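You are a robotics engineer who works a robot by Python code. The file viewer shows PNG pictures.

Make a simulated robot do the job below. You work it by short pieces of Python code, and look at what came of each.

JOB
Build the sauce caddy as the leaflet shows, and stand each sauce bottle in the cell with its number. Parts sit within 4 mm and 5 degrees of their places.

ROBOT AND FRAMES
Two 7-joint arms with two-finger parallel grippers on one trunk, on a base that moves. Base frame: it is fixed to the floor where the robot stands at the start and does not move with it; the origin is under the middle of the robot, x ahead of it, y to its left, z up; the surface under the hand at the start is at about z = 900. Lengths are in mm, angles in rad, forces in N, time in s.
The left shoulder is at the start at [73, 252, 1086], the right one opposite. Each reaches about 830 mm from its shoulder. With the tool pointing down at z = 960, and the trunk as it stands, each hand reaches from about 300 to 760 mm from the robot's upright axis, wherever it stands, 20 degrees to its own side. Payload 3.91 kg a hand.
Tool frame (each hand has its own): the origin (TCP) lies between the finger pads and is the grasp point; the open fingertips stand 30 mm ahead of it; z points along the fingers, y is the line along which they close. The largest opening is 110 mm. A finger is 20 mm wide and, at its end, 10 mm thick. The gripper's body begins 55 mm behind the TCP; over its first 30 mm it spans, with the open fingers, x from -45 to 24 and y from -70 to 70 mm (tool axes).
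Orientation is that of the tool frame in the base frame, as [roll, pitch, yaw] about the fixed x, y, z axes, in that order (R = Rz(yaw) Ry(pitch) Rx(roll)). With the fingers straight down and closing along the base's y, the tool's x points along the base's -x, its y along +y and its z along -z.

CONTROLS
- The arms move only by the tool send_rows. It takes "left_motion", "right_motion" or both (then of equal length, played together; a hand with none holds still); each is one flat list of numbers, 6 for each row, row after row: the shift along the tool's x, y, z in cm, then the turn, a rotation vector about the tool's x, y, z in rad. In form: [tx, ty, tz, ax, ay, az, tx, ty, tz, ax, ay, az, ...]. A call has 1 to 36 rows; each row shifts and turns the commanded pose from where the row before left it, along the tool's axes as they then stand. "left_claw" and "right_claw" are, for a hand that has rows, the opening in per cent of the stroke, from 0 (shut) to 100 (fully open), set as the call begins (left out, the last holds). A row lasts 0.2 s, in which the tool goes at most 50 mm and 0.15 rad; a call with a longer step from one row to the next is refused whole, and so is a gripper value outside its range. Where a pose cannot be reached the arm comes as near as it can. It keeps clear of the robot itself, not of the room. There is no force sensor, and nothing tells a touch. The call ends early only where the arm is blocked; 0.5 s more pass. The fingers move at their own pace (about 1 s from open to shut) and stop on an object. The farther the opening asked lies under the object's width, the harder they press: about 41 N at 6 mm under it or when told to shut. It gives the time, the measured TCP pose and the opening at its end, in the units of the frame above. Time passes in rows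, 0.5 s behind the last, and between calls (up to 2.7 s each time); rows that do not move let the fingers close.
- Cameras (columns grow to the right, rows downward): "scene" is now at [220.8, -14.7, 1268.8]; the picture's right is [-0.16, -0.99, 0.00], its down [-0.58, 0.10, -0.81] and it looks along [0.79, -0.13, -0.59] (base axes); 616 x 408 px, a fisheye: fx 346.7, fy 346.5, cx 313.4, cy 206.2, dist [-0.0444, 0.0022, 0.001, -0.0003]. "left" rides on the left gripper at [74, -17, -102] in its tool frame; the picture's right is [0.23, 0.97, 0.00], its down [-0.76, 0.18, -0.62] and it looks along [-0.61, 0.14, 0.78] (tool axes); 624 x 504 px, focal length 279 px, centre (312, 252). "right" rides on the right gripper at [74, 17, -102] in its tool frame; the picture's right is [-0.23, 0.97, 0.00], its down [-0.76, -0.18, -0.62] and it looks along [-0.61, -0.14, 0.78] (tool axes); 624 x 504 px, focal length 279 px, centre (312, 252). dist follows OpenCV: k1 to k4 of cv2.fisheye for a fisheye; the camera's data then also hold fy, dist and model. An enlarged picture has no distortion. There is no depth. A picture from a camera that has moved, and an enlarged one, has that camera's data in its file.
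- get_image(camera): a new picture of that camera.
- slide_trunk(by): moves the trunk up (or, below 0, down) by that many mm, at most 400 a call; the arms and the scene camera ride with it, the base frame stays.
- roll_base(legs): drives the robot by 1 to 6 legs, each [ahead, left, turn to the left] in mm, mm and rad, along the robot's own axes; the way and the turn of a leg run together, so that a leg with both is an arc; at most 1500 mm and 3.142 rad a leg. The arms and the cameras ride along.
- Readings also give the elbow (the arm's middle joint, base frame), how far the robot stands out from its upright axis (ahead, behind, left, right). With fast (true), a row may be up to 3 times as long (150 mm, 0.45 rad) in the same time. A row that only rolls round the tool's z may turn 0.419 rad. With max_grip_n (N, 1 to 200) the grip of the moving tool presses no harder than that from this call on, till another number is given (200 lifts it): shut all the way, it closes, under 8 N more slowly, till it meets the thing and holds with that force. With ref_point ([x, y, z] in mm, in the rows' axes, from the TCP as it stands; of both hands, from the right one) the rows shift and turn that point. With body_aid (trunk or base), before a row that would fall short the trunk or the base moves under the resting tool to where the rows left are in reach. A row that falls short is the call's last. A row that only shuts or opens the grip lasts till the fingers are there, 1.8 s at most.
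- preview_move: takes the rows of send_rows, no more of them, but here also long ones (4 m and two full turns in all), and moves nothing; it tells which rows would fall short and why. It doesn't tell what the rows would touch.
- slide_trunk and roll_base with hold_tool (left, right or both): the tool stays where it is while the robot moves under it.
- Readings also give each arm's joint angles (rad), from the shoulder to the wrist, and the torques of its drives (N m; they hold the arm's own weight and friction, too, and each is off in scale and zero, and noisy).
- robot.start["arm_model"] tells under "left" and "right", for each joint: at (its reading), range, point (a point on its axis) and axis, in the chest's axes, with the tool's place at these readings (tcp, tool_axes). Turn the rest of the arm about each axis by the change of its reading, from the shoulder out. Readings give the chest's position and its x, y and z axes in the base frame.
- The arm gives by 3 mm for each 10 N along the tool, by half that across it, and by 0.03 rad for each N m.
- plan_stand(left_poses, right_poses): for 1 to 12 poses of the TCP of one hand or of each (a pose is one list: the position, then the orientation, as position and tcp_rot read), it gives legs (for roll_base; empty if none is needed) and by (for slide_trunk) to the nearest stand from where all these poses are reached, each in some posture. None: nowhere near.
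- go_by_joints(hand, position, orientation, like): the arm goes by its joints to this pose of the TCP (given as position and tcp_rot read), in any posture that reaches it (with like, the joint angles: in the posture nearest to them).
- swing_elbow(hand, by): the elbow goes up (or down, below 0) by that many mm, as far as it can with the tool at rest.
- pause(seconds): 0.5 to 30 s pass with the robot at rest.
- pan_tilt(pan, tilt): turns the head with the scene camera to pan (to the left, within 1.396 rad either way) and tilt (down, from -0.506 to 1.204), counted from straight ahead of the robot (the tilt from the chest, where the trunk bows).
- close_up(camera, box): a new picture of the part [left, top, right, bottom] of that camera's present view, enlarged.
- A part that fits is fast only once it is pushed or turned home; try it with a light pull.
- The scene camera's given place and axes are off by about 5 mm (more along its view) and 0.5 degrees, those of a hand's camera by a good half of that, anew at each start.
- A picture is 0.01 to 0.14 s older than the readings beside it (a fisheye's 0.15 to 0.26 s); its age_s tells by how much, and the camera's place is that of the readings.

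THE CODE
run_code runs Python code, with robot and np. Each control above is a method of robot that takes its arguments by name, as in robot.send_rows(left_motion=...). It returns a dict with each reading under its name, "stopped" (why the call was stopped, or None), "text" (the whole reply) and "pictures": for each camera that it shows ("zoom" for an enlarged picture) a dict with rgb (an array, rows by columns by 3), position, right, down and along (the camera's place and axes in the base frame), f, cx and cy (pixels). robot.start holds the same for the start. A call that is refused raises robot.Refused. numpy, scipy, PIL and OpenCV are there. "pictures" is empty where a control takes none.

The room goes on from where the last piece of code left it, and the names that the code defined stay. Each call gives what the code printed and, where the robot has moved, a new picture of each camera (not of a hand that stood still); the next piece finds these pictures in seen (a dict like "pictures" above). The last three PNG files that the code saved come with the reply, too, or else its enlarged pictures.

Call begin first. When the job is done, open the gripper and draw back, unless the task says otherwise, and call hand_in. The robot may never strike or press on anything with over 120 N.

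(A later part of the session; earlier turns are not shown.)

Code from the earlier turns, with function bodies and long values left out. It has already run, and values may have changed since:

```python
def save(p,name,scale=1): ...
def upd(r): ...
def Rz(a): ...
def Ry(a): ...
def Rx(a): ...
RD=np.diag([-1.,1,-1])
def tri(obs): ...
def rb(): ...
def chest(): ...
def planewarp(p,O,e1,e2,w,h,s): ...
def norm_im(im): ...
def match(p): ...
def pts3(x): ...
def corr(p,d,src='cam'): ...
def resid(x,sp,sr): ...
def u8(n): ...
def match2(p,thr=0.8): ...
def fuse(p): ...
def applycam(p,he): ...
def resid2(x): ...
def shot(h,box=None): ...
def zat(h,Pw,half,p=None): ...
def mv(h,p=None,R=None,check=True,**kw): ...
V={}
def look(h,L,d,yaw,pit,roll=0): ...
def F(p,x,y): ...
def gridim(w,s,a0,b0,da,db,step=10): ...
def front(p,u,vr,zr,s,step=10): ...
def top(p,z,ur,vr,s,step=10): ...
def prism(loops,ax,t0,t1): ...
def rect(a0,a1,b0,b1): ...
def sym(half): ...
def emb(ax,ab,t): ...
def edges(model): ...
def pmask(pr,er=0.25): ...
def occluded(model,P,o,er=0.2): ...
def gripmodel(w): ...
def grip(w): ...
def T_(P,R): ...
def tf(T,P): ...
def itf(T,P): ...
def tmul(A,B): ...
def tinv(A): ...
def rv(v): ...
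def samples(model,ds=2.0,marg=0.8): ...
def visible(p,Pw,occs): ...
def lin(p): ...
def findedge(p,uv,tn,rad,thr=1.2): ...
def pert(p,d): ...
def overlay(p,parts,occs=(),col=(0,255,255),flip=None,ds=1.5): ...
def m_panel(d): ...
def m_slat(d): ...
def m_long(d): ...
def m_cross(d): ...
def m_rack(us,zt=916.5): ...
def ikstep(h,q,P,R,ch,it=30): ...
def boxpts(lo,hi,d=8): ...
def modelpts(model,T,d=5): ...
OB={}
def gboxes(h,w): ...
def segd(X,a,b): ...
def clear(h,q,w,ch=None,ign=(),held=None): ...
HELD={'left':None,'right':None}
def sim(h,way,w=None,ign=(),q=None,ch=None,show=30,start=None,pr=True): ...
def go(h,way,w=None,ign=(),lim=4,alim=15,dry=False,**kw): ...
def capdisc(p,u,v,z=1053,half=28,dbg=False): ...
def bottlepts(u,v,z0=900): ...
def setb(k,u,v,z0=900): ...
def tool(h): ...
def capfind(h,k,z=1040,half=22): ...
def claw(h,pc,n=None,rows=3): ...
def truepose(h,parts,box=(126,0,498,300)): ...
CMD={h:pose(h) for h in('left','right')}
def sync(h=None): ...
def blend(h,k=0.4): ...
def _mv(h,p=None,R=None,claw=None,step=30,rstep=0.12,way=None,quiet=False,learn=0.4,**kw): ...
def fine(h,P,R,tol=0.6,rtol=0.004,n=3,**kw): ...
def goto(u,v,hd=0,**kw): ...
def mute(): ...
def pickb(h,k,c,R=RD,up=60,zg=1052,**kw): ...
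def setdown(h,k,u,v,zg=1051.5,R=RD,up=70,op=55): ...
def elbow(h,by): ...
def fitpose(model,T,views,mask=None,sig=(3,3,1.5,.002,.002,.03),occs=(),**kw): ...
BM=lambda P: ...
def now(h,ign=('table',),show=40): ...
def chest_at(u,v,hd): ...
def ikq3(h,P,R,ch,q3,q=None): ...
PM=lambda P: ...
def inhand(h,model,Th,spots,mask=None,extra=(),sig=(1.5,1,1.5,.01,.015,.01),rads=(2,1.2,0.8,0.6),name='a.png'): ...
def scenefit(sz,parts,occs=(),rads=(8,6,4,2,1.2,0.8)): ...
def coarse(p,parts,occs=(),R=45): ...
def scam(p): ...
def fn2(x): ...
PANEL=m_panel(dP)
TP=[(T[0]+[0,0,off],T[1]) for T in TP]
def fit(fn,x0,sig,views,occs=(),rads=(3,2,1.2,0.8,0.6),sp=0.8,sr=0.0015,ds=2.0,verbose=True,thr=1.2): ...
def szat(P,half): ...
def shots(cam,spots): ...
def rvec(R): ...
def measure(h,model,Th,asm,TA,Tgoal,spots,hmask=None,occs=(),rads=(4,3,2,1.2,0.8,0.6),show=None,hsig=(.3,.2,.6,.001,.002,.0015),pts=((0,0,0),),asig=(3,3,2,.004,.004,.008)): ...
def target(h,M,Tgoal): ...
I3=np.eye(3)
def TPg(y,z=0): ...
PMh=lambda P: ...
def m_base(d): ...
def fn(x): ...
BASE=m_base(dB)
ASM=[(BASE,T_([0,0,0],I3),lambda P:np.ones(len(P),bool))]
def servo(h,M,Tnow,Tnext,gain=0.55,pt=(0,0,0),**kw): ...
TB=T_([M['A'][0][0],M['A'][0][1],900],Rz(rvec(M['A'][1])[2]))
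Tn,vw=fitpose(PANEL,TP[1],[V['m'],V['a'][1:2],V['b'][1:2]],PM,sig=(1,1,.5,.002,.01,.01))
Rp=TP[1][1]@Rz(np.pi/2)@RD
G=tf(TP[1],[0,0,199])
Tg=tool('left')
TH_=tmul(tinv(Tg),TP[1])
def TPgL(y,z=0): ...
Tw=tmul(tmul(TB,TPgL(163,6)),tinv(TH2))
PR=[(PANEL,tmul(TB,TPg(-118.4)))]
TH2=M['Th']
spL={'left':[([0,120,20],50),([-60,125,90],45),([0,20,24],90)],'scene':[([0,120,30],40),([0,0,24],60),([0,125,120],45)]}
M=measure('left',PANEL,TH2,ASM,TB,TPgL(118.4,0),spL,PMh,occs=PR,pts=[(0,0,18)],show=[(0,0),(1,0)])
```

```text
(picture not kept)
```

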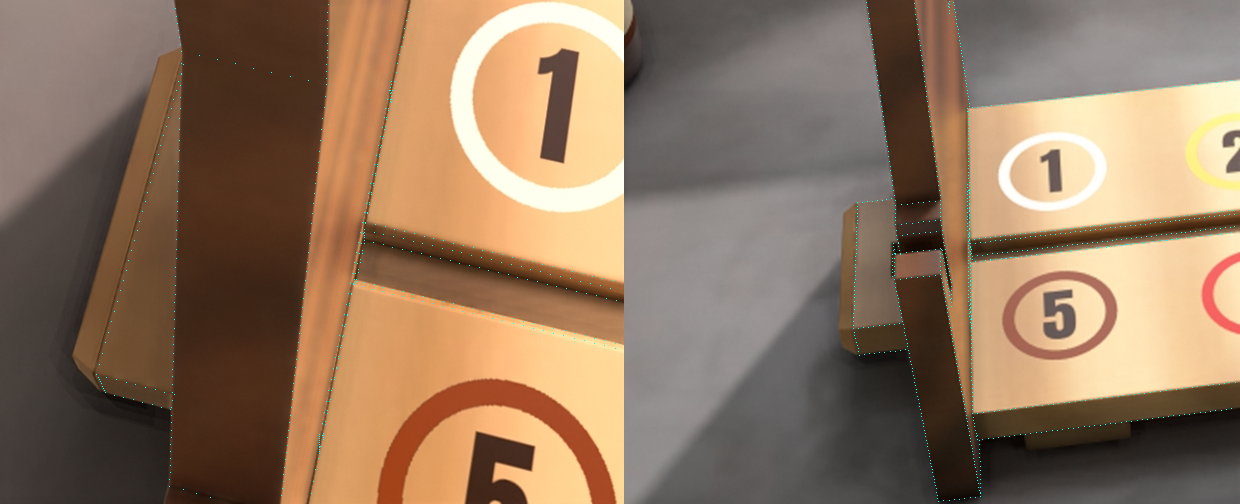

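```python
P,R=CMD['left']; _mv('left',P+[0,0.3,0],Rx(-0.007)@R,learn=0)
M=measure('left',PANEL,TH2,ASM,TB,TPgL(118.4,0),spL,PMh,occs=PR,pts=[(0,0,18)])
claw('left',20); claw('left',42); HELD['left']=None
OB['panelL']=modelpts(PANEL,tmul(TB,TPgL(118.4)))
go('left',(CMD['left'][0]+[0,0,70],RD),step=15)
go('left',([740,190,1190],RD@Ry(-0.1)))
V['n']=shots('left',[(tf(TB,[0,125,24]),45),(tf(TB,[0,0,24]),100),(tf(TB,[0,118,180]),70),(tf(TB,[0,-118,120]),80)])
V['o']=shots('right',[(tf(TB,[0,-125,24]),40),(tf(TB,[0,0,24]),80),(tf(TB,[0,-118,150]),60)])
def fitasm(views,extra=(),show=None,rads=(3,2,1.2,0.8,0.6),occs=()):
    global TB,TPL,TPR
    def f(x):
        A=(TB[0]+x[:3],rv(x[3:6])@TB[1])
        return [(BASE,A),(PANEL,tmul(A,(TPR[0]+x[6:9],rv(x[9:12])@TPR[1]))),(PANEL,tmul(A,(TPL[0]+x[12:15],rv(x[15:18])@TPL[1])))]+[(e[0],tmul(A,e[1]))+tuple(e[2:]) for e in extra]
    x,sd,vw=fit(f,np.zeros(18),[3,3,.5,.001,.001,.01]+[.7,1,.3,.01,.002,.01]*2,views,rads=rads,occs=occs); ps=f(x)
    TB=ps[0][1]; TPR=tmul(tinv(TB),ps[1][1]); TPL=tmul(tinv(TB),ps[2][1])
    print('base',TB[0].round(1),(rvec(TB[1])*1000).round(1))
    for nm,T,R0 in(('R',TPR,Rz(np.pi/2)),('L',TPL,Rz(-np.pi/2))): print(nm,'mortise',tf(T,[0,0,18]).round(2),'notches',tf(T,[0,57.8,94]).round(2),tf(T,[0,-57.8,94]).round(2),'slot',tf(T,[0,0,195.6]).round(2))
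    if show: save(np.hstack([overlay(vw[a][b],ps)[:504] if vw[a][b]['rgb'].shape[0]==504 else overlay(vw[a][b],ps)[56:560] for a,b in show]),'a.png')
    else: mute()
    return vw,ps
TPR=TPg(-118.4);TPL=TPgL(118.4)
vw,ps=fitasm([V['n'],V['o'],shots('scene',[(tf(TB,[0,-100,100]),55),(tf(TB,[0,100,100]),55)])],show=[(0,0),(1,0)])
```

```text
left at [ 796.3  102.9 1099.2] err [ 0.2 -0.2  0.8] [12.  1. -1.] w 11.7 q [1.91, 0.06, -1.93, 0.9, 1.96, -1.44, 0.79] el [ 562.  301. 1318.]
fit inliers ['386/503', '1164/1548'] med 0.09 cam shifts [0.  1.6]
asm d [ 0.3 -1.   0.3] [-3.  1. -2.] hand d [-0.   0.1  0.2] [-1.  0.  1.]
ERR [[0.01, 0.27, 0.83]] rot [ 6.7 -0.  -0.3]
left width 21.7
left width 46.4
left at [ 795.3  103.6 1167.6] err [-0.8  0.5 -0.7] [ 0. -1. -5.] w 46.4 q [2.01, 0.04, -1.91, 0.85, 2.01, -1.55, 0.76] el [ 556.  298. 1351.]
left at [ 741.2  188.6 1190.2] err [ 1.2 -1.4  0.2] [-3. -0. -4.] w 46.4 q [2.17, 0.43, -1.92, 1.46, 1.93, -1.43, 0.96] el [ 521.  423. 1392.]
fit inliers ['1012/1450', '880/1186', '1047/1414'] med 0.106 cam shifts [1.  1.  1.1]
base [795.8 -14.8 900.1] [ 0.5 -0.4 -1.2]
R mortise [   0.21 -118.51   18.17] notches [ -57.51 -118.39   94.23] [  58.09 -118.5    94.11] slot [   0.39 -118.37  195.77]
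L mortise [  0.04 118.99  18.08] notches [ 57.92 119.03  94.03] [-57.68 119.18  94.14] slot [  0.21 119.25 195.68]
at 348 s; pictures: scene, left, m.png, a.png
```

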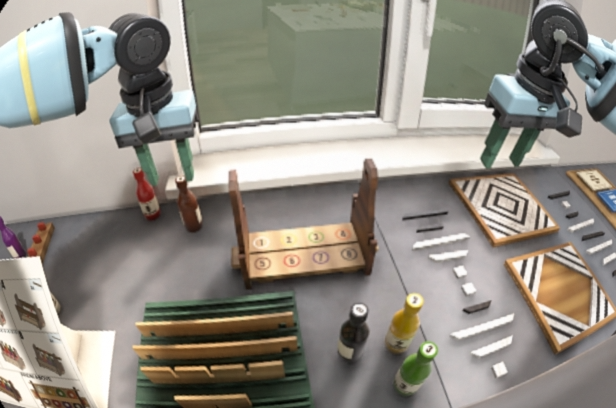

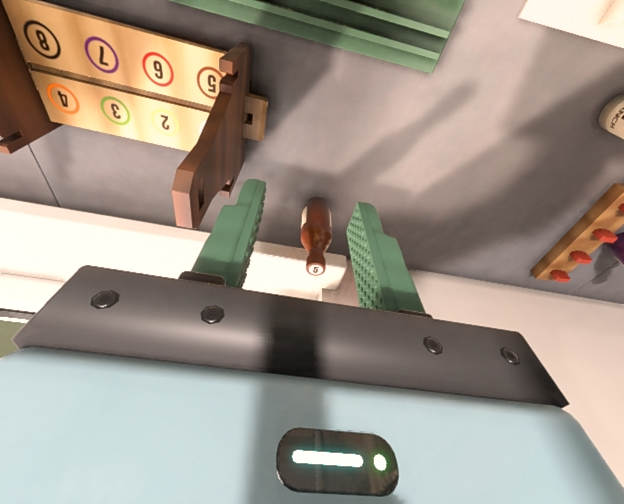

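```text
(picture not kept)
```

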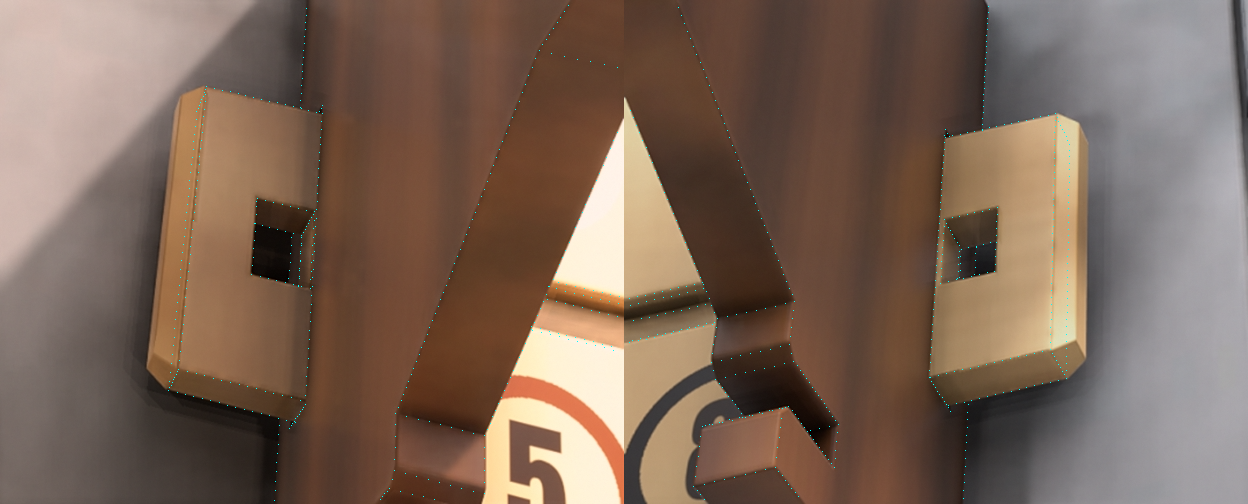

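```python
def updasm():
    OB['base']=modelpts(BASE,TB); OB['panelR']=modelpts(PANEL,tmul(TB,TPR)); OB['panelL']=modelpts(PANEL,tmul(TB,TPL))
updasm()
go('left',([660,330,1290],RD@Ry(-0.2)),quiet=True)
go('right',([560,-250,1270],RD@Ry(-0.2)),quiet=True)
goto(225,490,-0.35)
go('left',([790,690,1230],RD@Ry(-0.1)),claw=70)
upd(robot.pan_tilt(pan=0.6,tilt=0.6))
V['p']=shots('left',[([870,695,930],90)])
save(np.hstack([V['p'][0]['rgb'][::-1,::-1],top(V['p'][0],945,[760,980],[640,760],504/220)[:504]]),'a.png')
```

```text
robot uv [225.7  62.1] head -0.018 chest [ 211.   64. 1262.] out [461.0, 280.0, 565.0, 615.0] trunk [-513.0, 2.0]
robot uv [223.1 503.3] head -0.337 chest [ 208.  509. 1262.] out [461.0, 280.0, 565.0, 614.0] trunk [-513.0, 2.0]
left at [ 789.2  689.7 1230.6] err [-0.8 -0.3  0.6] [ 1. -4. -0.] w 76.9 q [2.4, 0.94, -2.05, 1.61, 1.87, -1.59, 0.93] el [ 567.  916. 1385.]
at 360 s; pictures: scene, right, left, a.png
```

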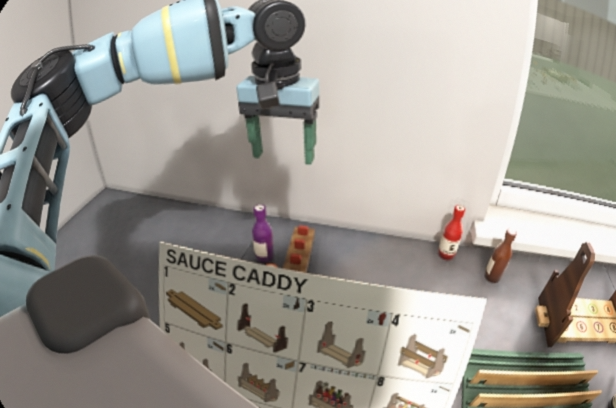

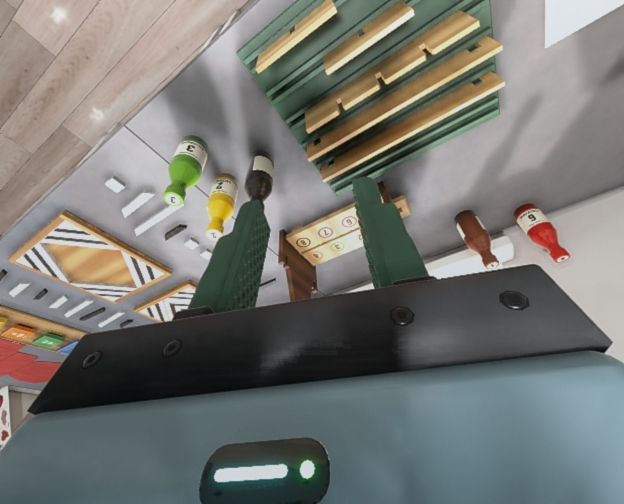

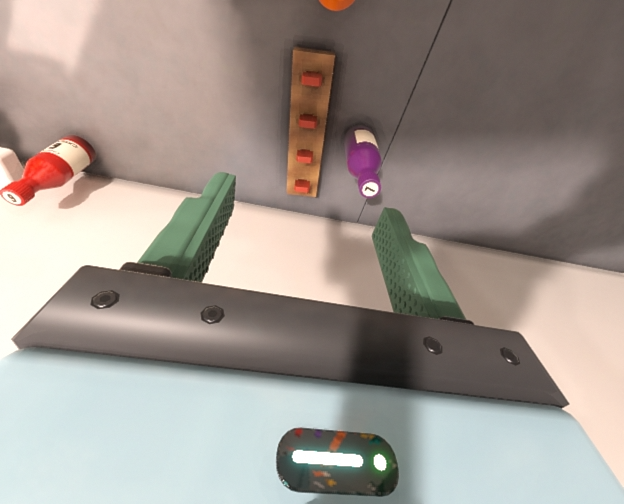

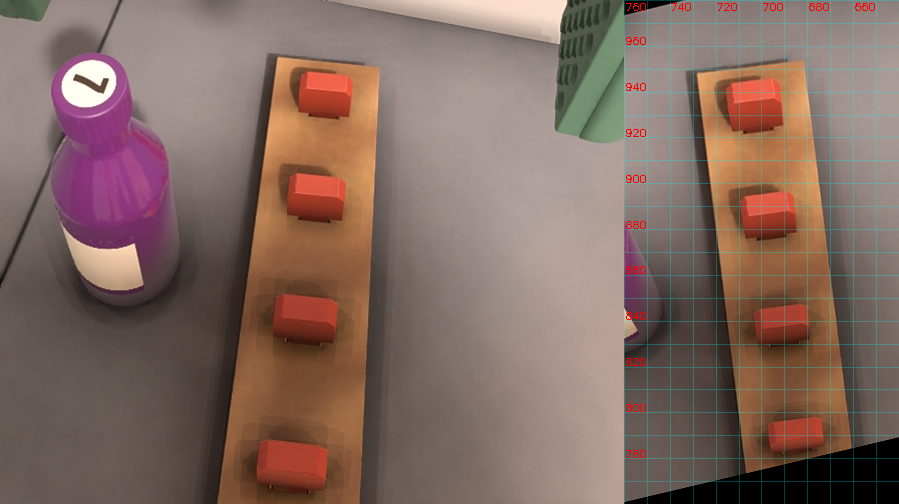

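```python
c,_=capfind('left',7,half=30); setb(7,c[0],c[1])
go('left',([720,630,1240],RD@Ry(0.12)),quiet=True)
c,_=capfind('left',4,half=30); setb(4,c[0],c[1])
c,_=capfind('left',1,half=30); setb(1,c[0],c[1])
V['q']=shots('left',[([860,695,935],75)])
go('left',[([820,620,1180],Rz(0.3)@RD@Ry(-0.2)),([865,625,1075],Rz(0.7)@RD@Ry(-0.3))]); now('left')
V['r']=shots('left',[([910,700,935],70),([820,690,935],70)])
save(np.hstack([V['r'][0]['rgb'][::-1,::-1],V['r'][1]['rgb'][::-1,::-1]]),'a.png')
```

```text
cap 7 [ 862.2  774.  1040. ] 9.0 12.2
cap 4 [ 700.8  689.4 1040. ] 9.0 12.2
cap 1 [ 678.2  565.2 1040. ] 8.6 4.6
left at [ 867.2  624.2 1074.2] err [ 2.2 -0.8 -0.8] [2. 1. 1.] w 76.9 q [2.02, 0.62, -2.14, 1.36, 1.61, -1.31, 1.73] el [ 631.  812. 1335.]
now {}
at 364 s; pictures: scene, left, a.png
```

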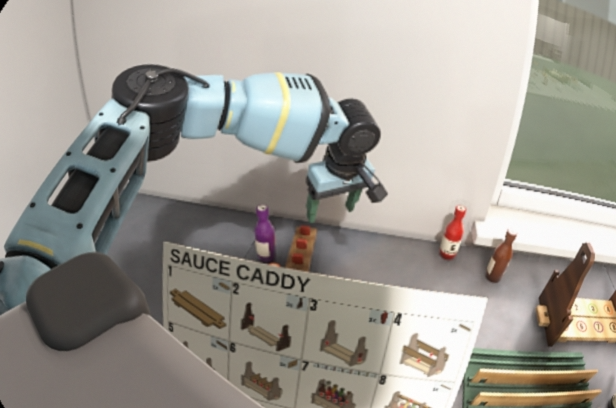

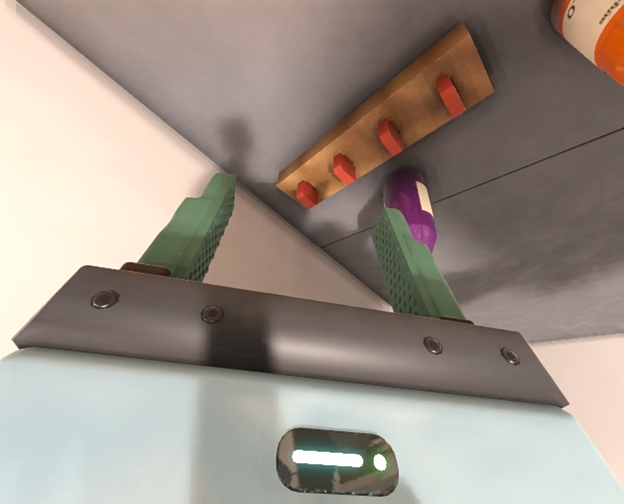

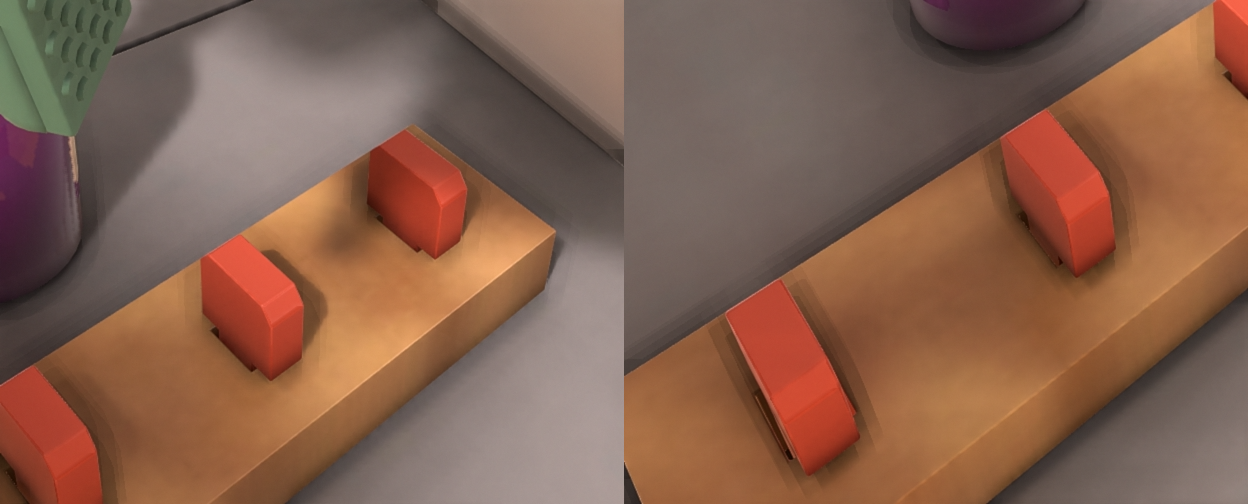

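```python
X3,_=tri([F(V['r'][0],207,255),F(V['p'][0],293,187)]);X4,_=tri([F(V['r'][0],374,147),F(V['p'][0],304,86)]);Xh,_=tri([F(V['r'][0],556,231),F(V['p'][0],380,67)]); print(X3,X4,Xh)
def m_wedge(d):
    hw,hh,ch,t,sw,sl=d
    return [prism([sym([(sw/2-1.5,-sl),(sw/2,-sl+3),(sw/2,0),(hw/2,0),(hw/2,hh-ch),(hw/2-ch,hh)])],(1,2,0),-t/2,t/2)]
yw=0.125; ew=np.array([np.cos(yw),np.sin(yw),0]); lw=np.array([-np.sin(yw),np.cos(yw),0])
w4=X4+4.5*ew-8*lw; zt=Xh[2]
def fn(x):
    m=m_wedge(np.r_[x[:4],12,20]); q=x[5:].reshape(4,5)
    return [(m,T_([a[0],a[1],x[4]],Rz(a[2])@rv([a[3],a[4],0])),lambda P:P[:,2]>-0.1) for a in q]
x0=np.r_[23.5,X4[2]-zt,3.5,9,zt,np.concatenate([np.r_[(w4-47.3*(3-i)*ew)[:2],yw,0,0] for i in range(4)])]
x,sd,vw=fit(fn,x0,np.r_[1,2,1,.5,2,[2,2,.04,.01,.02]*4],[V['p'],V['q'],V['r']],rads=(3,2.5,2,1.2,0.8,0.6),ds=1.0)
print(x[:5],sd[:5]);print(x[5:].reshape(4,5).round(3).tolist())
save(np.hstack([overlay(vw[2][0],fn(x),ds=0.7),overlay(vw[0][0],fn(x),ds=1)]),'a.png')
```

```text
[888.88 707.34 941.3 ] [937.32 713.39 941.63] [970.02 681.89 920.75]
fit inliers ['271/483', '290/504', '346/632'] med 0.1 cam shifts [0.4 0.4 0.4]
[ 23.88  21.68   3.1    8.91 919.93] [0.09 0.23 0.08 0.07 1.1 ]
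[[802.841, 687.708, 0.123, 0.001, -0.016], [848.023, 693.194, 0.157, 0.002, -0.008], [893.348, 698.542, 0.119, -0.002, -0.009], [943.156, 704.745, 0.114, -0.002, -0.008]]
at 364 s; pictures: a.png
```

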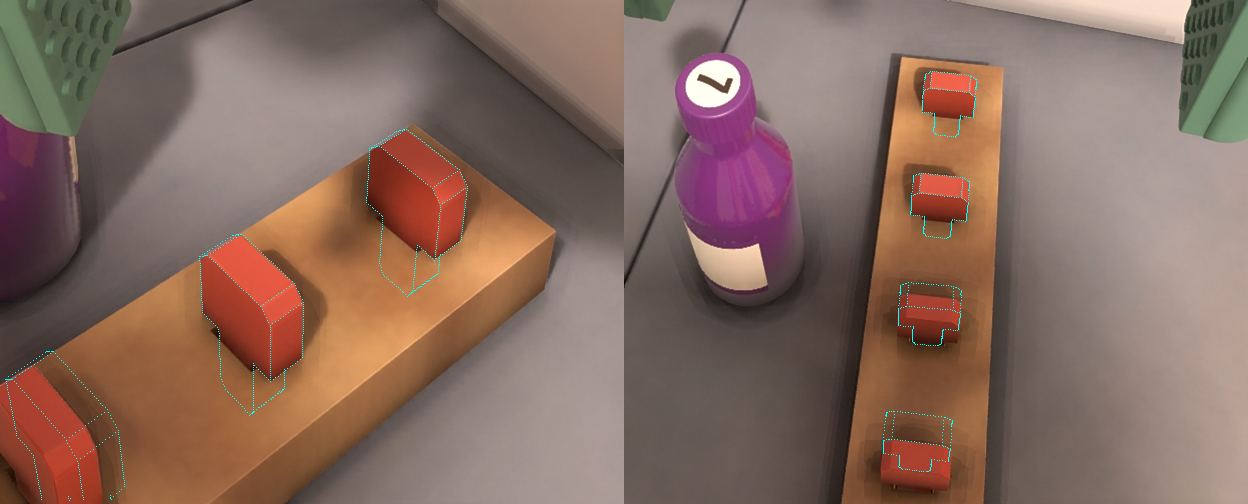

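```python
x0=x.copy(); q=x0[5:].reshape(4,5); 
for i in(0,1): q[i]=q[2]+(q[2]-q[3])*(2-i); q[i,2:]=[0.12,0,0]
x,sd,vw=fit(fn,x0,np.r_[1,2,1,.5,2,[2,2,.04,.01,.02]*4],[V['p'],V['q'],V['r']],rads=(2,1.2,0.8,0.6),ds=1.0)
print(x[:5]);print(x[5:].reshape(4,5).round(3).tolist())
dW=np.r_[x[:4],12,20]; WEDGE=m_wedge(dW); TW=[p_[1] for p_ in fn(x)]
hc=(TW[1][0]+TW[2][0])/2; OB['holder']=tf((hc,Rz(0.12)),boxpts([-100,-24,-20],[100,24,0],6))
for i in range(4): OB['w%d'%i]=modelpts([prism([rect(-12,12,0,22)],(1,2,0),-4.5,4.5)],TW[i])
setb(1,690,562)
go('left',[([862,700,1150],RD@Ry(-0.1)),([862,774,1140],RD)],claw=55)
c,_=capfind('left',7); zg=pickb('left',7,c)
go('left',[([850,700,1120],RD),([820,470,1120],RD)]); now('left')
setdown('left',7,820,470,zg); mute()
```

```text
fit inliers ['403/471', '419/499', '525/595'] med 0.072 cam shifts [0.2 0.4 0.5]
[ 23.86  21.69   3.1    8.87 920.21]
[[793.485, 685.904, 0.127, 0.003, 0.002], [843.269, 692.102, 0.122, 0.002, -0.0], [893.114, 698.189, 0.119, -0.003, -0.01], [942.875, 704.392, 0.113, -0.002, -0.01]]
left at [ 861.2  773.6 1140.5] err [-0.8 -0.4  0.5] [-5.  2. -4.] w 60.8 q [2.12, 0.95, -2.06, 1.24, 1.84, -1.53, 0.55] el [ 585.  912. 1332.]
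cap 7 [ 862.2  773.4 1040. ] 9.0 12.2
fine err [-0.17  1.41 -0.64] [-2.8  0.1 -3.4]
left at [ 862.5  774.3 1051.7] err [ 0.3  0.9 -0.3] [-0. -4.  3.] w 60.8 q [1.95, 0.97, -2.05, 1.26, 1.79, -1.36, 0.58] el [ 589.  914. 1295.]
left width 25.0
grasp at [ 862.08  772.85 1052.1 ]
left at [ 861.9  772.4 1110.7] err [-0.3 -1.  -1.3] [-0. -1.  3.] w 25.0 q [2.05, 0.96, -2.03, 1.25, 1.81, -1.48, 0.57] el [ 587.  912. 1324.]
left at [ 819.8  470.2 1122.3] err [-0.2  0.2  2.3] [-1. -2.  4.] w 25.0 q [1.97, 0.35, -1.94, 1.1, 1.92, -1.45, 1.02] el [ 634.  718. 1337.]
now {}
left at [ 819.9  470.  1052. ] err [-0.1 -0.   0.7] [ 0.  0. -5.] w 25.0 q [1.87, 0.34, -1.99, 1.1, 1.89, -1.33, 1.02] el [ 642.  712. 1306.]
left width 60.9
left at [ 819.9  470.7 1121.8] err [-0.1  0.7 -0.3] [ 0. -1. -5.] w 60.9 q [1.98, 0.34, -1.96, 1.09, 1.95, -1.44, 1.01] el [ 634.  713. 1342.]
at 381 s; pictures: scene, left, m.png
```

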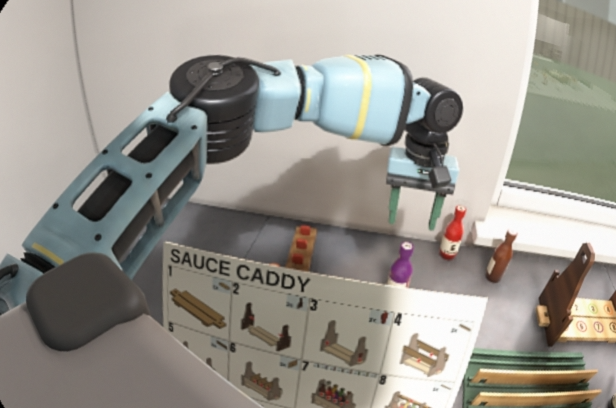

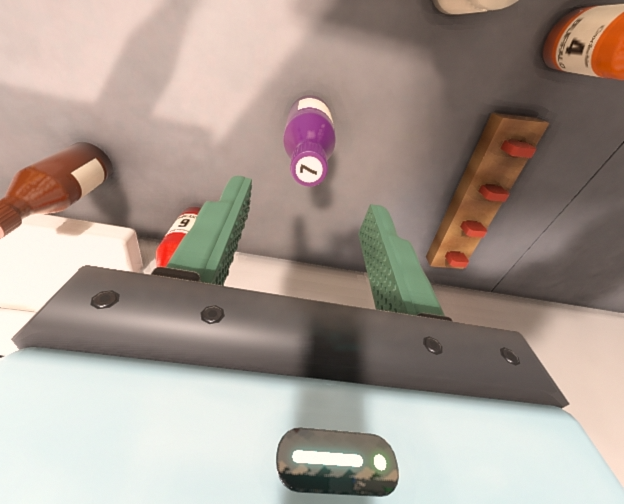

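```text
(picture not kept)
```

```python
th=np.radians(27); GW=T_([-19,0,33.2],RD@Ry(-th))     # tool in wedge frame
def wl(i): return T_(TW[i][0],Rz(rvec(TW[i][1])[2]))
G=tmul(wl(3),GW)
sim('left',[([850,600,1130],RD@Ry(-0.2)),(G[0]+[0,0,50],G[1]),G],w=44,ign=('w3',))
go('left',[([850,600,1130],RD@Ry(-0.2)),(G[0]+[0,0,45],G[1])],claw=40); now('left')
def seepart(h,model,T,spots,mask=None,sig=(3,3,1,.005,.005,.02),name='a.png',occs=(),ds=1.0,rads=(3,2,1.2,0.8,0.6),others=()):
    """pose of a standing part in the frame of this tool reading"""
    g=shots(h,[(tf(T,P),hf) for P,hf in spots])
    for p in g: p['sp']=(1e-3,1e-6)
    def f(x):
        A=(T[0]+x[:3],rv(x[3:])@T[1]); D=tmul(A,tinv(T))
        return [(model,A)+((mask,) if mask else ())]+[(o[0],tmul(D,o[1]))+tuple(o[2:]) for o in others]
    x,sd,vw=fit(f,np.zeros(6),sig,[g],occs=occs,ds=ds,rads=rads); print('d',x[:3],(x[3:]*1000).round(1),'sd',sd[:3])
    if name: save(np.hstack([overlay(q,f(x),occs,ds=ds) for q in vw[0][:2]]),name)
    else: mute()
    return f(x)[0][1],g[0]['tool']
WM=lambda P:P[:,2]>-0.1
Ts,Tt=seepart('left',WEDGE,TW[3],[([-25,0,10],70)],WM,others=[(WEDGE,TW[2],WM)])
```

```text
sim left err 0.0 q [1.8, 0.78, -2.21, 1.3, 1.32, -0.81, 1.18] el [ 622.  859. 1268.] {'holder/finger': 2, 'w2/finger': 19, 'table/finger': 20, 'leaflet/fore': 26, 'leaflet/upper': 27}
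left at [922.8 702.2 999.5] err [-1.2 -0.1  1.1] [ 3.  1. -4.] w 43.8 q [1.86, 0.83, -2.12, 1.36, 1.32, -0.92, 1.13] el [ 616.  876. 1280.]
now {'w3/finger': 30, 'w2/finger': 40}
fit inliers ['203/218'] med 0.078 cam shifts [0.]
d [-0.01  0.19  1.4 ] [ 1.3  1.  -0.4] sd [0.28 0.09 0.26]
at 384 s; pictures: scene, left, a.png
```

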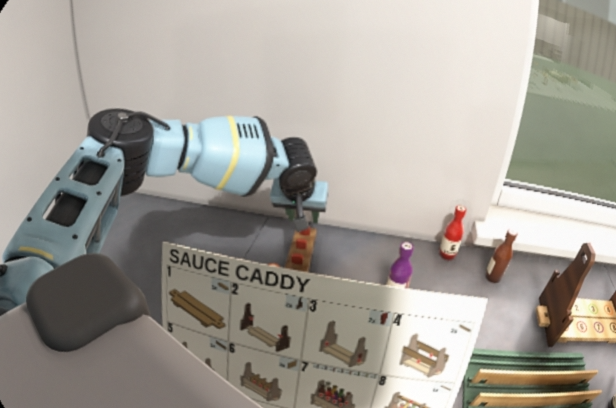

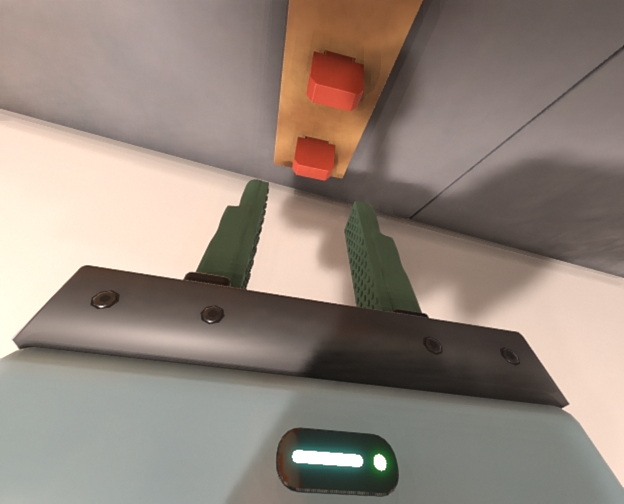

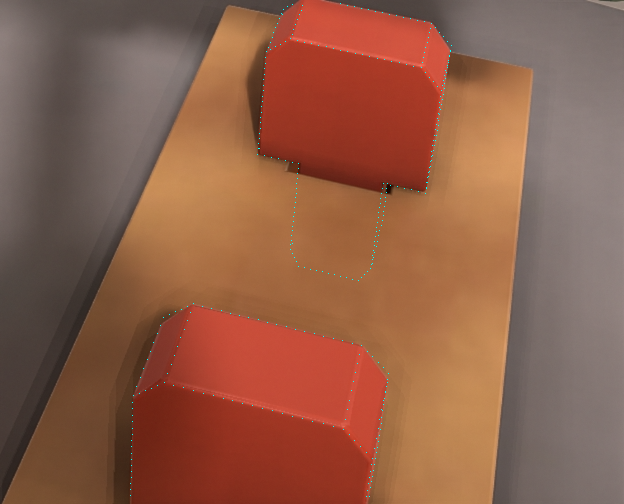

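```python
def relmove(h,Tt,want,gain=1.0,nom=(0,0,0),**kw):
    """Tt: tool as read when the object was seen; want: tool pose wanted in that frame; nom: nominal part of the step"""
    P,R=CMD[h]; d=want[0]-Tt[0]; nom=np.array(nom,float); print('corr',(d-nom).round(2))
    kw.setdefault('learn',0); kw.setdefault('step',6)
    return _mv(h,P+nom+gain*(d-nom),rv(gain*rvec(want[1]@Tt[1].T))@R,**kw)
def upright(T): return T_(T[0],Rz(np.arctan2(T[1][1,0],T[1][0,0])))
G=tmul(upright(Ts),GW); relmove('left',Tt,(G[0]+[0,0,8],G[1]),0.6,(0,0,-37))
Ts,Tt=seepart('left',WEDGE,Ts,[([-15,0,10],80)],WM,others=[(WEDGE,TW[2],WM)],name=None)
G=tmul(upright(Ts),GW); relmove('left',Tt,(G[0]+[0,0,0.5],G[1]),0.6,(0,0,-7.5),step=3)
Ts,Tt=seepart('left',WEDGE,Ts,[([-15,0,10],80)],WM,others=[(WEDGE,TW[2],WM)],name=None)
print('tool in wedge frame',tmul(tinv(Ts),Tt)[0])
claw('left',0,41)
THW=tmul(tinv(Tt),Ts); del OB['w3']
_mv('left',CMD['left'][0]+[0,0,35],step=5)
p=shots('left',[(tf(tmul(tool('left'),THW),[0,0,0]),55)])[0]
save(np.hstack([p['rgb'][::-1,::-1],overlay(p,[(WEDGE,tmul(p['tool'],THW))],ds=.7)]),'a.png')
```

```text
corr [1.14 0.29 0.28]
left at [923.5 701.3 961.6] err [-0.7 -1.1 -0.4] [2. 2. 2.] w 43.8 q [1.78, 0.81, -2.12, 1.31, 1.28, -0.87, 1.17] el [ 621.  866. 1262.]
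fit inliers ['139/218'] med 0.146 cam shifts [0.]
d [ 1.42 -0.46 -0.56] [ 0.9  7.1 -8.4] sd [0.39 0.11 0.27]
corr [1.84 0.83 0.66]
left at [925.6 702.5 955.7] err [ 0.2 -0.4  0.7] [ 4.  4. -2.] w 43.8 q [1.76, 0.8, -2.12, 1.3, 1.28, -0.85, 1.15] el [ 620.  863. 1256.]
fit inliers ['148/214'] med 0.089 cam shifts [0.]
d [0.23 0.46 0.21] [-0.4  1.3 11.1] sd [0.37 0.1  0.22]
tool in wedge frame [-19.06   0.11  34.42]
left width 22.5
left at [925.  702.3 990.1] err [-0.3 -0.6  0.2] [ 4.  4. -1.] w 22.5 q [1.84, 0.83, -2.12, 1.34, 1.31, -0.91, 1.13] el [ 617.  869. 1276.]
at 390 s; pictures: scene, left, m.png, a.png
```

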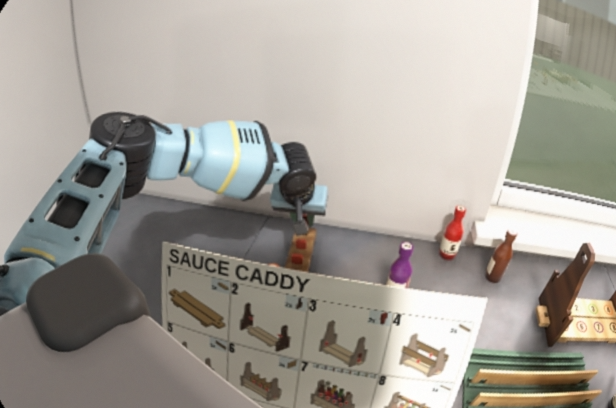

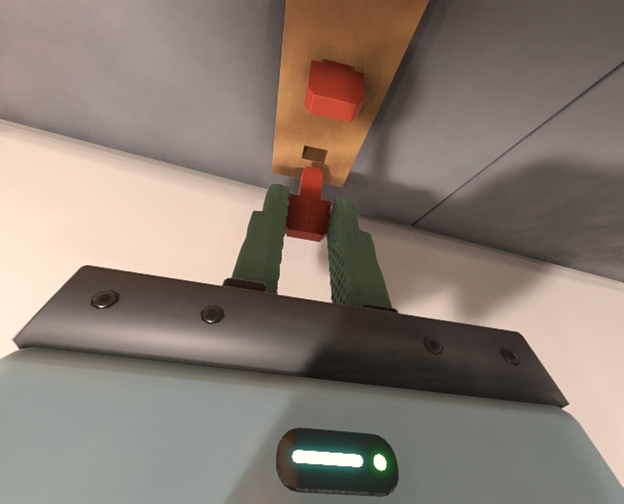

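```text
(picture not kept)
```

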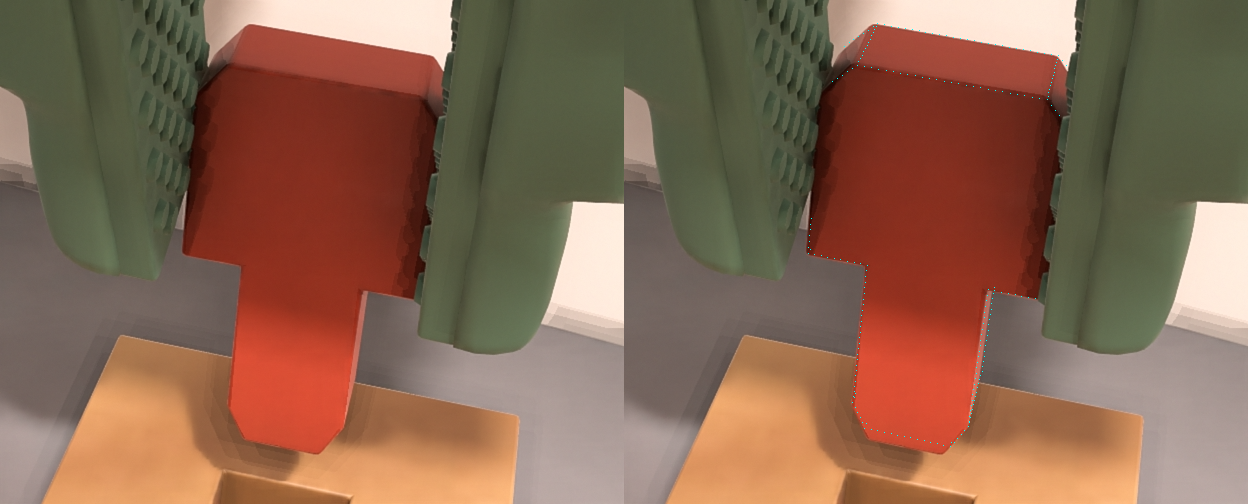

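```python
dW[5]=21.2; WEDGE=m_wedge(dW)
THW=inhand('left',WEDGE,THW,[([0,0,0],55)],sig=(1,.5,1,.01,.04,.01),rads=(1.5,1,0.6,0.4),name=None); print(tinv(THW)[0],np.degrees(np.arccos(-THW[1][2,2])))
HELD['left']=([-25,-12,15],[10,12,60])
go('left',[([900,680,1120],CMD['left'][1]),([760,650,1290],RD@Ry(-0.3)),([680,640,1290],Rz(-0.6)@RD@Ry(-0.3))],quiet=True)
goto(225,60,-0.1)
upd(robot.pan_tilt(pan=0.05,tilt=0.7))
def TWg(sg,z): return T_([0,sg*130.1,24.2+z],Rz(-sg*np.pi/2))
Tw=tmul(tmul(TB,TWg(1,60)),tinv(THW)); print(Tw[0]+0)
Tw[0][1]+=8
go('left',[(Tw[0]+[-20,60,200],Tw[1]),(Tw[0]+[0,40,60],Tw[1]),Tw]); now('left'); mute()
```

```text
fit inliers ['51/60'] med 0.036 cam shifts [0.]
inhand d [0.04 0.14 0.08] [ 0.3  8.6 -1.7] sd [0.38 0.13 0.67] [ 7.7 14.6  8.5]
[-19.35  -0.03  34.35] 27.335439805698233
near {'leaflet/fore': 44}
robot uv [223.1 503.3] head -0.337 chest [ 210.  507. 1261.] out [415.0, 280.0, 599.0, 615.0] trunk [-513.0, 2.0]
robot uv [227.4  69.4] head -0.109 chest [ 213.   73. 1261.] out [414.0, 280.0, 599.0, 615.0] trunk [-512.0, 3.0]
[ 795.9   134.54 1018.68]
Traceback (most recent call last):
  File "code74", line 11, in <module>
    go('left',[(Tw[0]+[-20,60,200],Tw[1]),(Tw[0]+[0,40,60],Tw[1]),Tw]); now('left'); mute()
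    ~~^^^^^^^^^^^^^^^^^^^^^^^^^^^^^^^^^^^^^^^^^^^^^^^^^^^^^^^^^^^^^^^^
  File "code33", line 7, in go
    if bad: raise RuntimeError('clearance %s'%bad)
            ^^^^^^^^^^^^^^^^^^^^^^^^^^^^^^^^^^^^^^
RuntimeError: clearance {('leaflet', 'upper'): 9, ('leaflet', 'fore'): -1, ('panelL', 'held'): 0}
at 401 s; pictures: scene, right, left, 955_zoom.png
```

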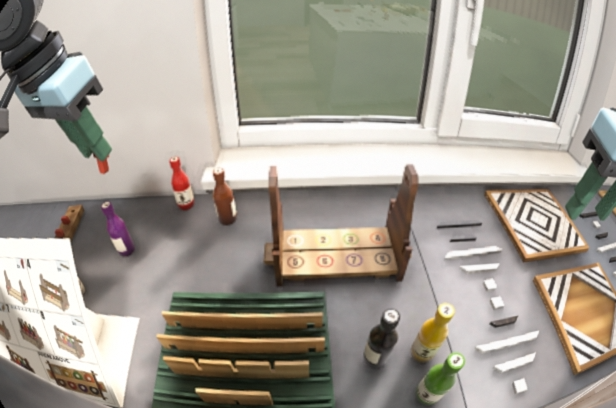

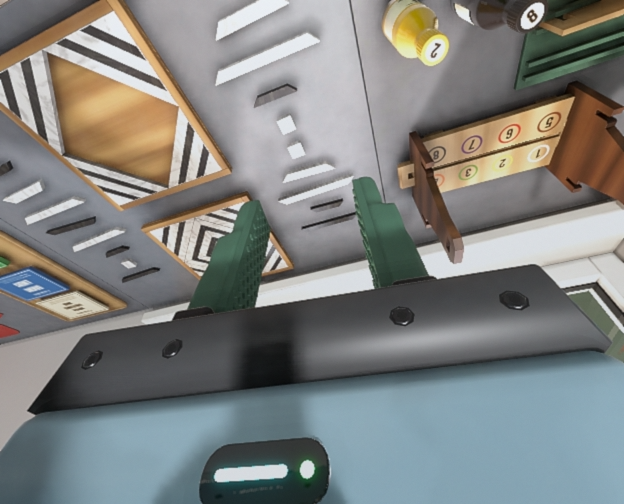

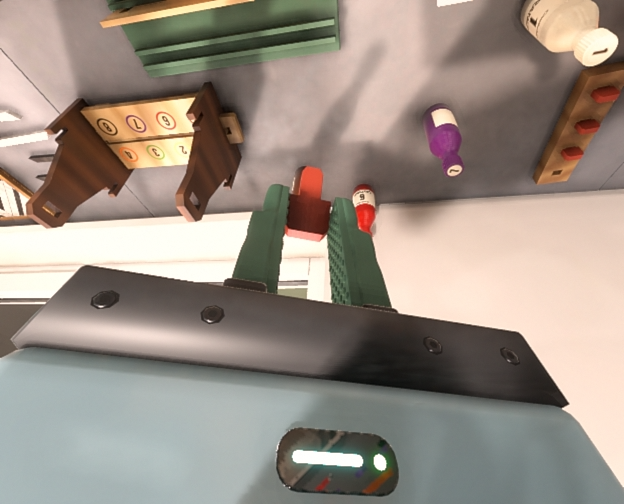

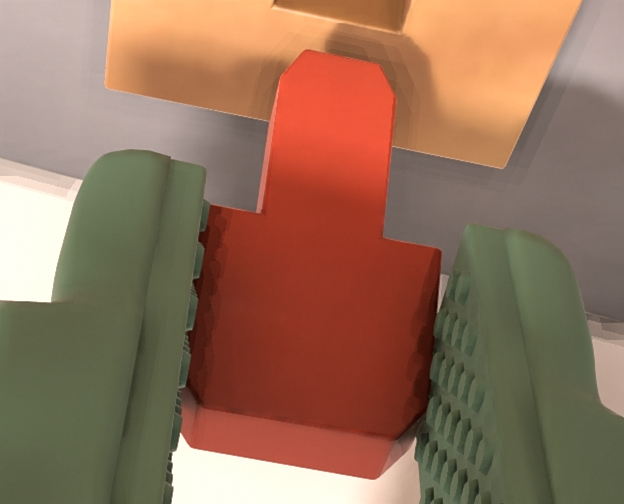

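```python
HELD['left']=None
goto(222,-90,-0.1)
way=[(Tw[0]+[-20,60,200],Tw[1]),(Tw[0]+[0,30,60],Tw[1]),Tw]
go('left',way); now('left')
upd(robot.pan_tilt(pan=0.35,tilt=0.7))
def asm(): return [(BASE,T_([0,0,0],I3),lambda P:np.ones(len(P),bool)),(PANEL,TPL,lambda P:P[:,2]>1),(PANEL,TPR,lambda P:P[:,2]>1)]
spW={'left':[([0,135,24],60),([0,135,85],70),([0,125,40],130)]}
M=measure('left',WEDGE,THW,asm(),TB,T_([0,138.1,84.2],TWg(1,0)[1]),spW,show=[(0,0),(0,2)],pts=[(0,0,-21)],hsig=(.1,.1,.1,.002,.002,.002))
```

```text
robot uv [227.4  69.4] head -0.109 chest [ 213.   73. 1261.] out [414.0, 280.0, 599.0, 615.0] trunk [-512.0, 3.0]
STOPPED: stopped in leg 1: the robot was blocked (the scanner: something stands in the base's way); the commanded pose is now the measured one
robot uv [226.7  66.9] head -0.105 chest [ 212.   66. 1261.] out [414.0, 280.0, 599.0, 615.0] trunk [-512.0, 3.0]
Traceback (most recent call last):
  File "code75", line 5, in <module>
    go('left',way); now('left')
    ~~^^^^^^^^^^^^
  File "code33", line 7, in go
    if bad: raise RuntimeError('clearance %s'%bad)
            ^^^^^^^^^^^^^^^^^^^^^^^^^^^^^^^^^^^^^^
RuntimeError: clearance {('leaflet', 'upper'): 10, ('leaflet', 'fore'): -2}
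at 405 s; pictures: scene, right, left
```

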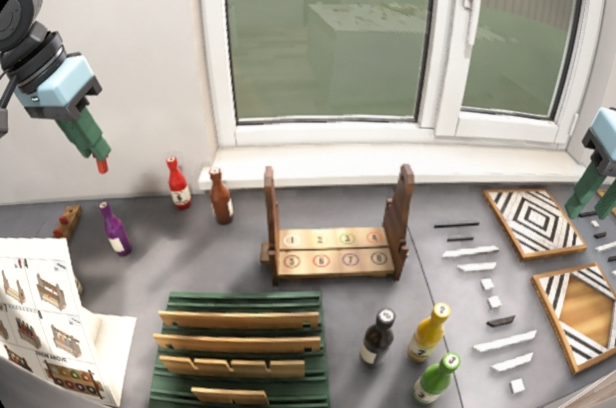

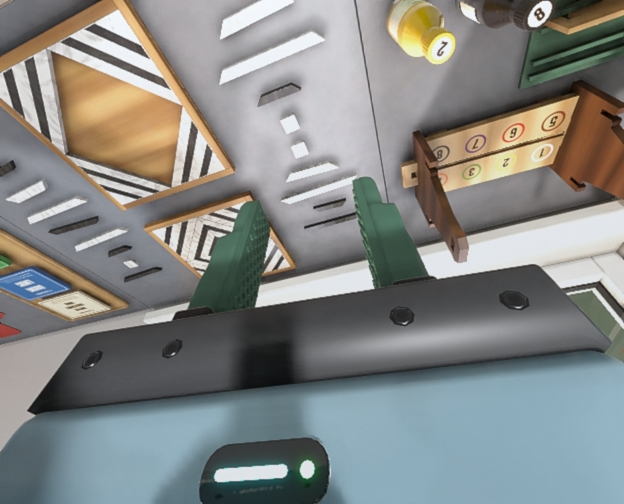

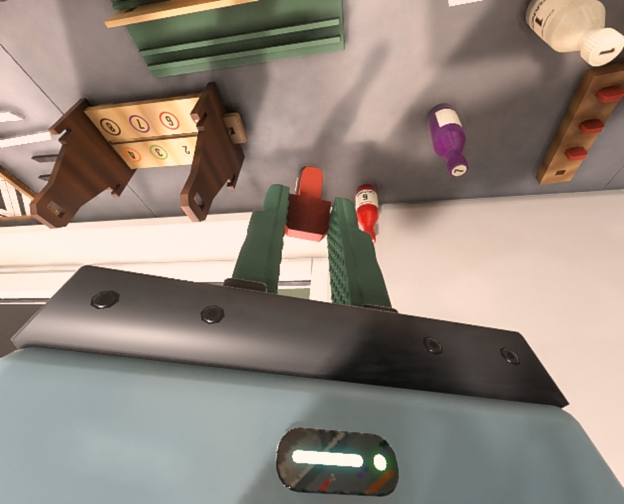

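```python
go('left',way[0]); 
elbow('left',100); now('left',show=90)
sim('left',way[1:]+[(Tw[0]+[0,-8,-60],Tw[1])],ign=('base',))
for q3 in(-1.8,-2.0,-2.2,-2.4):
    q,e=ikq3('left',Tw[0]+[0,-8,-60],Tw[1],chest(),q3); d=clear('left',q,22,None,('table',)); print(q3,q.round(2),e<1e-3,{k:round(v) for k,v in d.items() if v<70 and k[1] in('fore','upper')})
```

```text
left at [ 776.5  201.5 1217.6] err [ 0.6 -1.  -1.1] [-2.  2.  2.] w 22.5 q [1.99, 0.71, -1.65, 1.37, 2.11, -1.39, -0.82] el [ 538.  481. 1333.]
left [ 774.7  200.8 1217.2] x [0.011, 0.888, -0.46] z [-0.003, -0.46, -0.888] w 22.5 q [2.41, 0.55, -2.37, 1.38, 2.66, -1.12, -1.11] el [ 510.  447. 1432.]
now {}
sim left err 0.0 q [1.89, 0.36, -2.38, 1.22, 2.61, -0.71, -1.22] el [ 586.  378. 1291.] {'panelL/finger': 1, 'panelL/body': 11, 'table/finger': 25, 'leaflet/fore': 30, 'leaflet/upper': 48, 'panelL/fore': 50}
-1.8 [ 1.6   0.51 -1.8   1.22  1.97 -0.95 -0.94] True {('leaflet', 'upper'): -19, ('leaflet', 'fore'): -34, ('panelL', 'fore'): 50}
-2.0 [ 1.71  0.47 -2.    1.22  2.16 -0.86 -1.  ] True {('leaflet', 'upper'): 3, ('leaflet', 'fore'): -13, ('panelL', 'fore'): 50}
-2.2 [ 1.81  0.42 -2.2   1.22  2.38 -0.77 -1.1 ] True {('leaflet', 'upper'): 27, ('leaflet', 'fore'): 10, ('panelL', 'fore'): 50}
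-2.4 [ 1.89  0.35 -2.4   1.22  2.64 -0.7  -1.24] True {('leaflet', 'upper'): 51, ('leaflet', 'fore'): 32, ('panelL', 'fore'): 50}
at 410 s; pictures: scene, left
```

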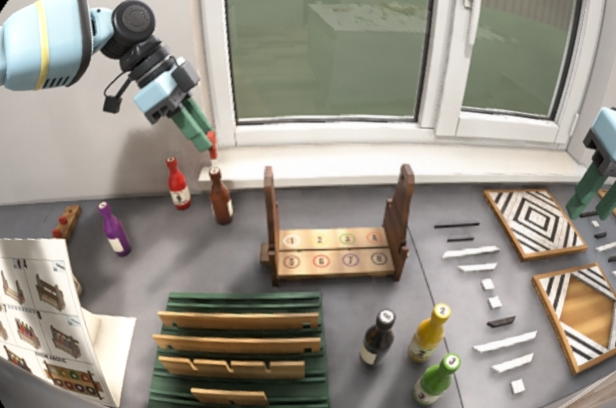

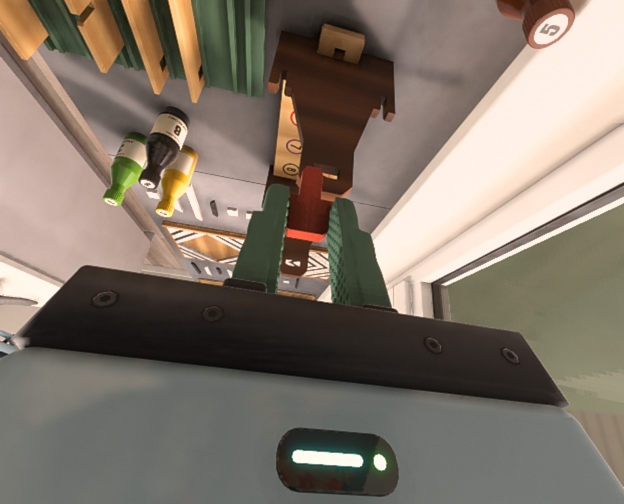

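```python
def stances(h,T,sts,q3s=(-1.7,-2.0),w=22,ign=('table',)):
    for stn in sts:
        ch=chest_at(*stn); out=[]
        for q3 in q3s:
            q,e=ikq3(h,T[0],T[1],ch,q3); d=clear(h,q,w,ch,ign); d={k:v for k,v in d.items() if k[1] in('fore','upper')}; k=min(d,key=d.get)
            out.append((k[0],round(d[k]),q.round(1).tolist()) if e<1e-3 else None)
        print(stn,out)
TL=tmul(tmul(TB,TWg(1,0)),tinv(THW)); TRr=tmul(tmul(TB,TWg(-1,0)),tinv(THW))
stances('left',TL,[(227,66,-0.5),(227,66,-0.8),(227,66,-1.1),(185,0,-0.5),(185,0,-0.8),(140,-70,-0.5),(140,-70,-0.8),(125,-165,-0.5),(125,-165,-0.8)])
stances('left',TRr,[(227,66,-0.8),(185,0,-0.8),(185,0,-1.1),(125,-165,-0.8),(125,-165,-1.1),(215,-400,0),(215,-400,-0.3)])
```

```text
(227, 66, -0.5) [('leaflet', -20, [1.5, 1.2, -1.7, 1.7, 1.7, -0.9, -0.7]), ('leaflet', 6, [1.7, 1.1, -2.0, 1.7, 1.8, -0.8, -0.7])]
(227, 66, -0.8) [('leaflet', 8, [1.4, 1.6, -1.7, 2.0, 1.7, -0.8, -0.6]), ('leaflet', 2, [1.7, 1.7, -2.0, 2.0, 1.7, -0.8, -0.6])]
(227, 66, -1.1) [('leaflet', -64, [2.4, 2.5, -2.2, 2.1, 1.4, -1.4, -0.7]), ('leaflet', -64, [2.4, 2.5, -2.2, 2.1, 1.4, -1.4, -0.7])]
(185, 0, -0.5) [('leaflet', -28, [1.5, 1.2, -1.7, 1.5, 1.9, -0.9, -0.9]), ('leaflet', -9, [1.7, 1.2, -2.0, 1.5, 2.0, -0.9, -1.0])]
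(185, 0, -0.8) [('leaflet', 3, [1.4, 1.7, -1.7, 1.8, 1.9, -0.8, -1.0]), ('leaflet', -10, [1.8, 1.7, -2.0, 1.8, 1.9, -0.9, -0.9])]
(140, -70, -0.5) [('leaflet', 6, [1.5, 1.2, -1.7, 1.3, 2.1, -1.0, -1.2]), ('leaflet', 17, [1.7, 1.2, -2.0, 1.3, 2.2, -1.0, -1.3])]
(140, -70, -0.8) [('leaflet', 20, [1.4, 1.7, -1.7, 1.5, 2.2, -0.9, -1.3]), ('leaflet', 8, [1.8, 1.7, -2.0, 1.5, 2.1, -1.0, -1.2])]
(125, -165, -0.5) [('panelL', 50, [1.5, 1.3, -1.7, 1.0, 2.2, -1.2, -1.5]), ('panelL', 50, [1.7, 1.3, -2.0, 1.0, 2.3, -1.1, -1.6])]
(125, -165, -0.8) [('panelL', 50, [2.7, 2.0, -2.4, 1.3, 1.6, -1.5, -1.4]), ('panelL', 50, [2.7, 2.0, -2.4, 1.3, 1.6, -1.5, -1.4])]
(227, 66, -0.8) [None, None]
(185, 0, -0.8) [None, None]
(185, 0, -1.1) [None, None]
(125, -165, -0.8) [None, None]
(125, -165, -1.1) [None, None]
(215, -400, 0) [('panelR', 26, [1.5, 0.3, -1.7, 1.0, 1.2, -1.6, 2.3]), ('panelR', 31, [1.7, 0.2, -2.0, 1.0, 1.4, -1.5, 2.3])]
(215, -400, -0.3) [None, None]
at 410 s; pictures: none, as the robot has not moved
```

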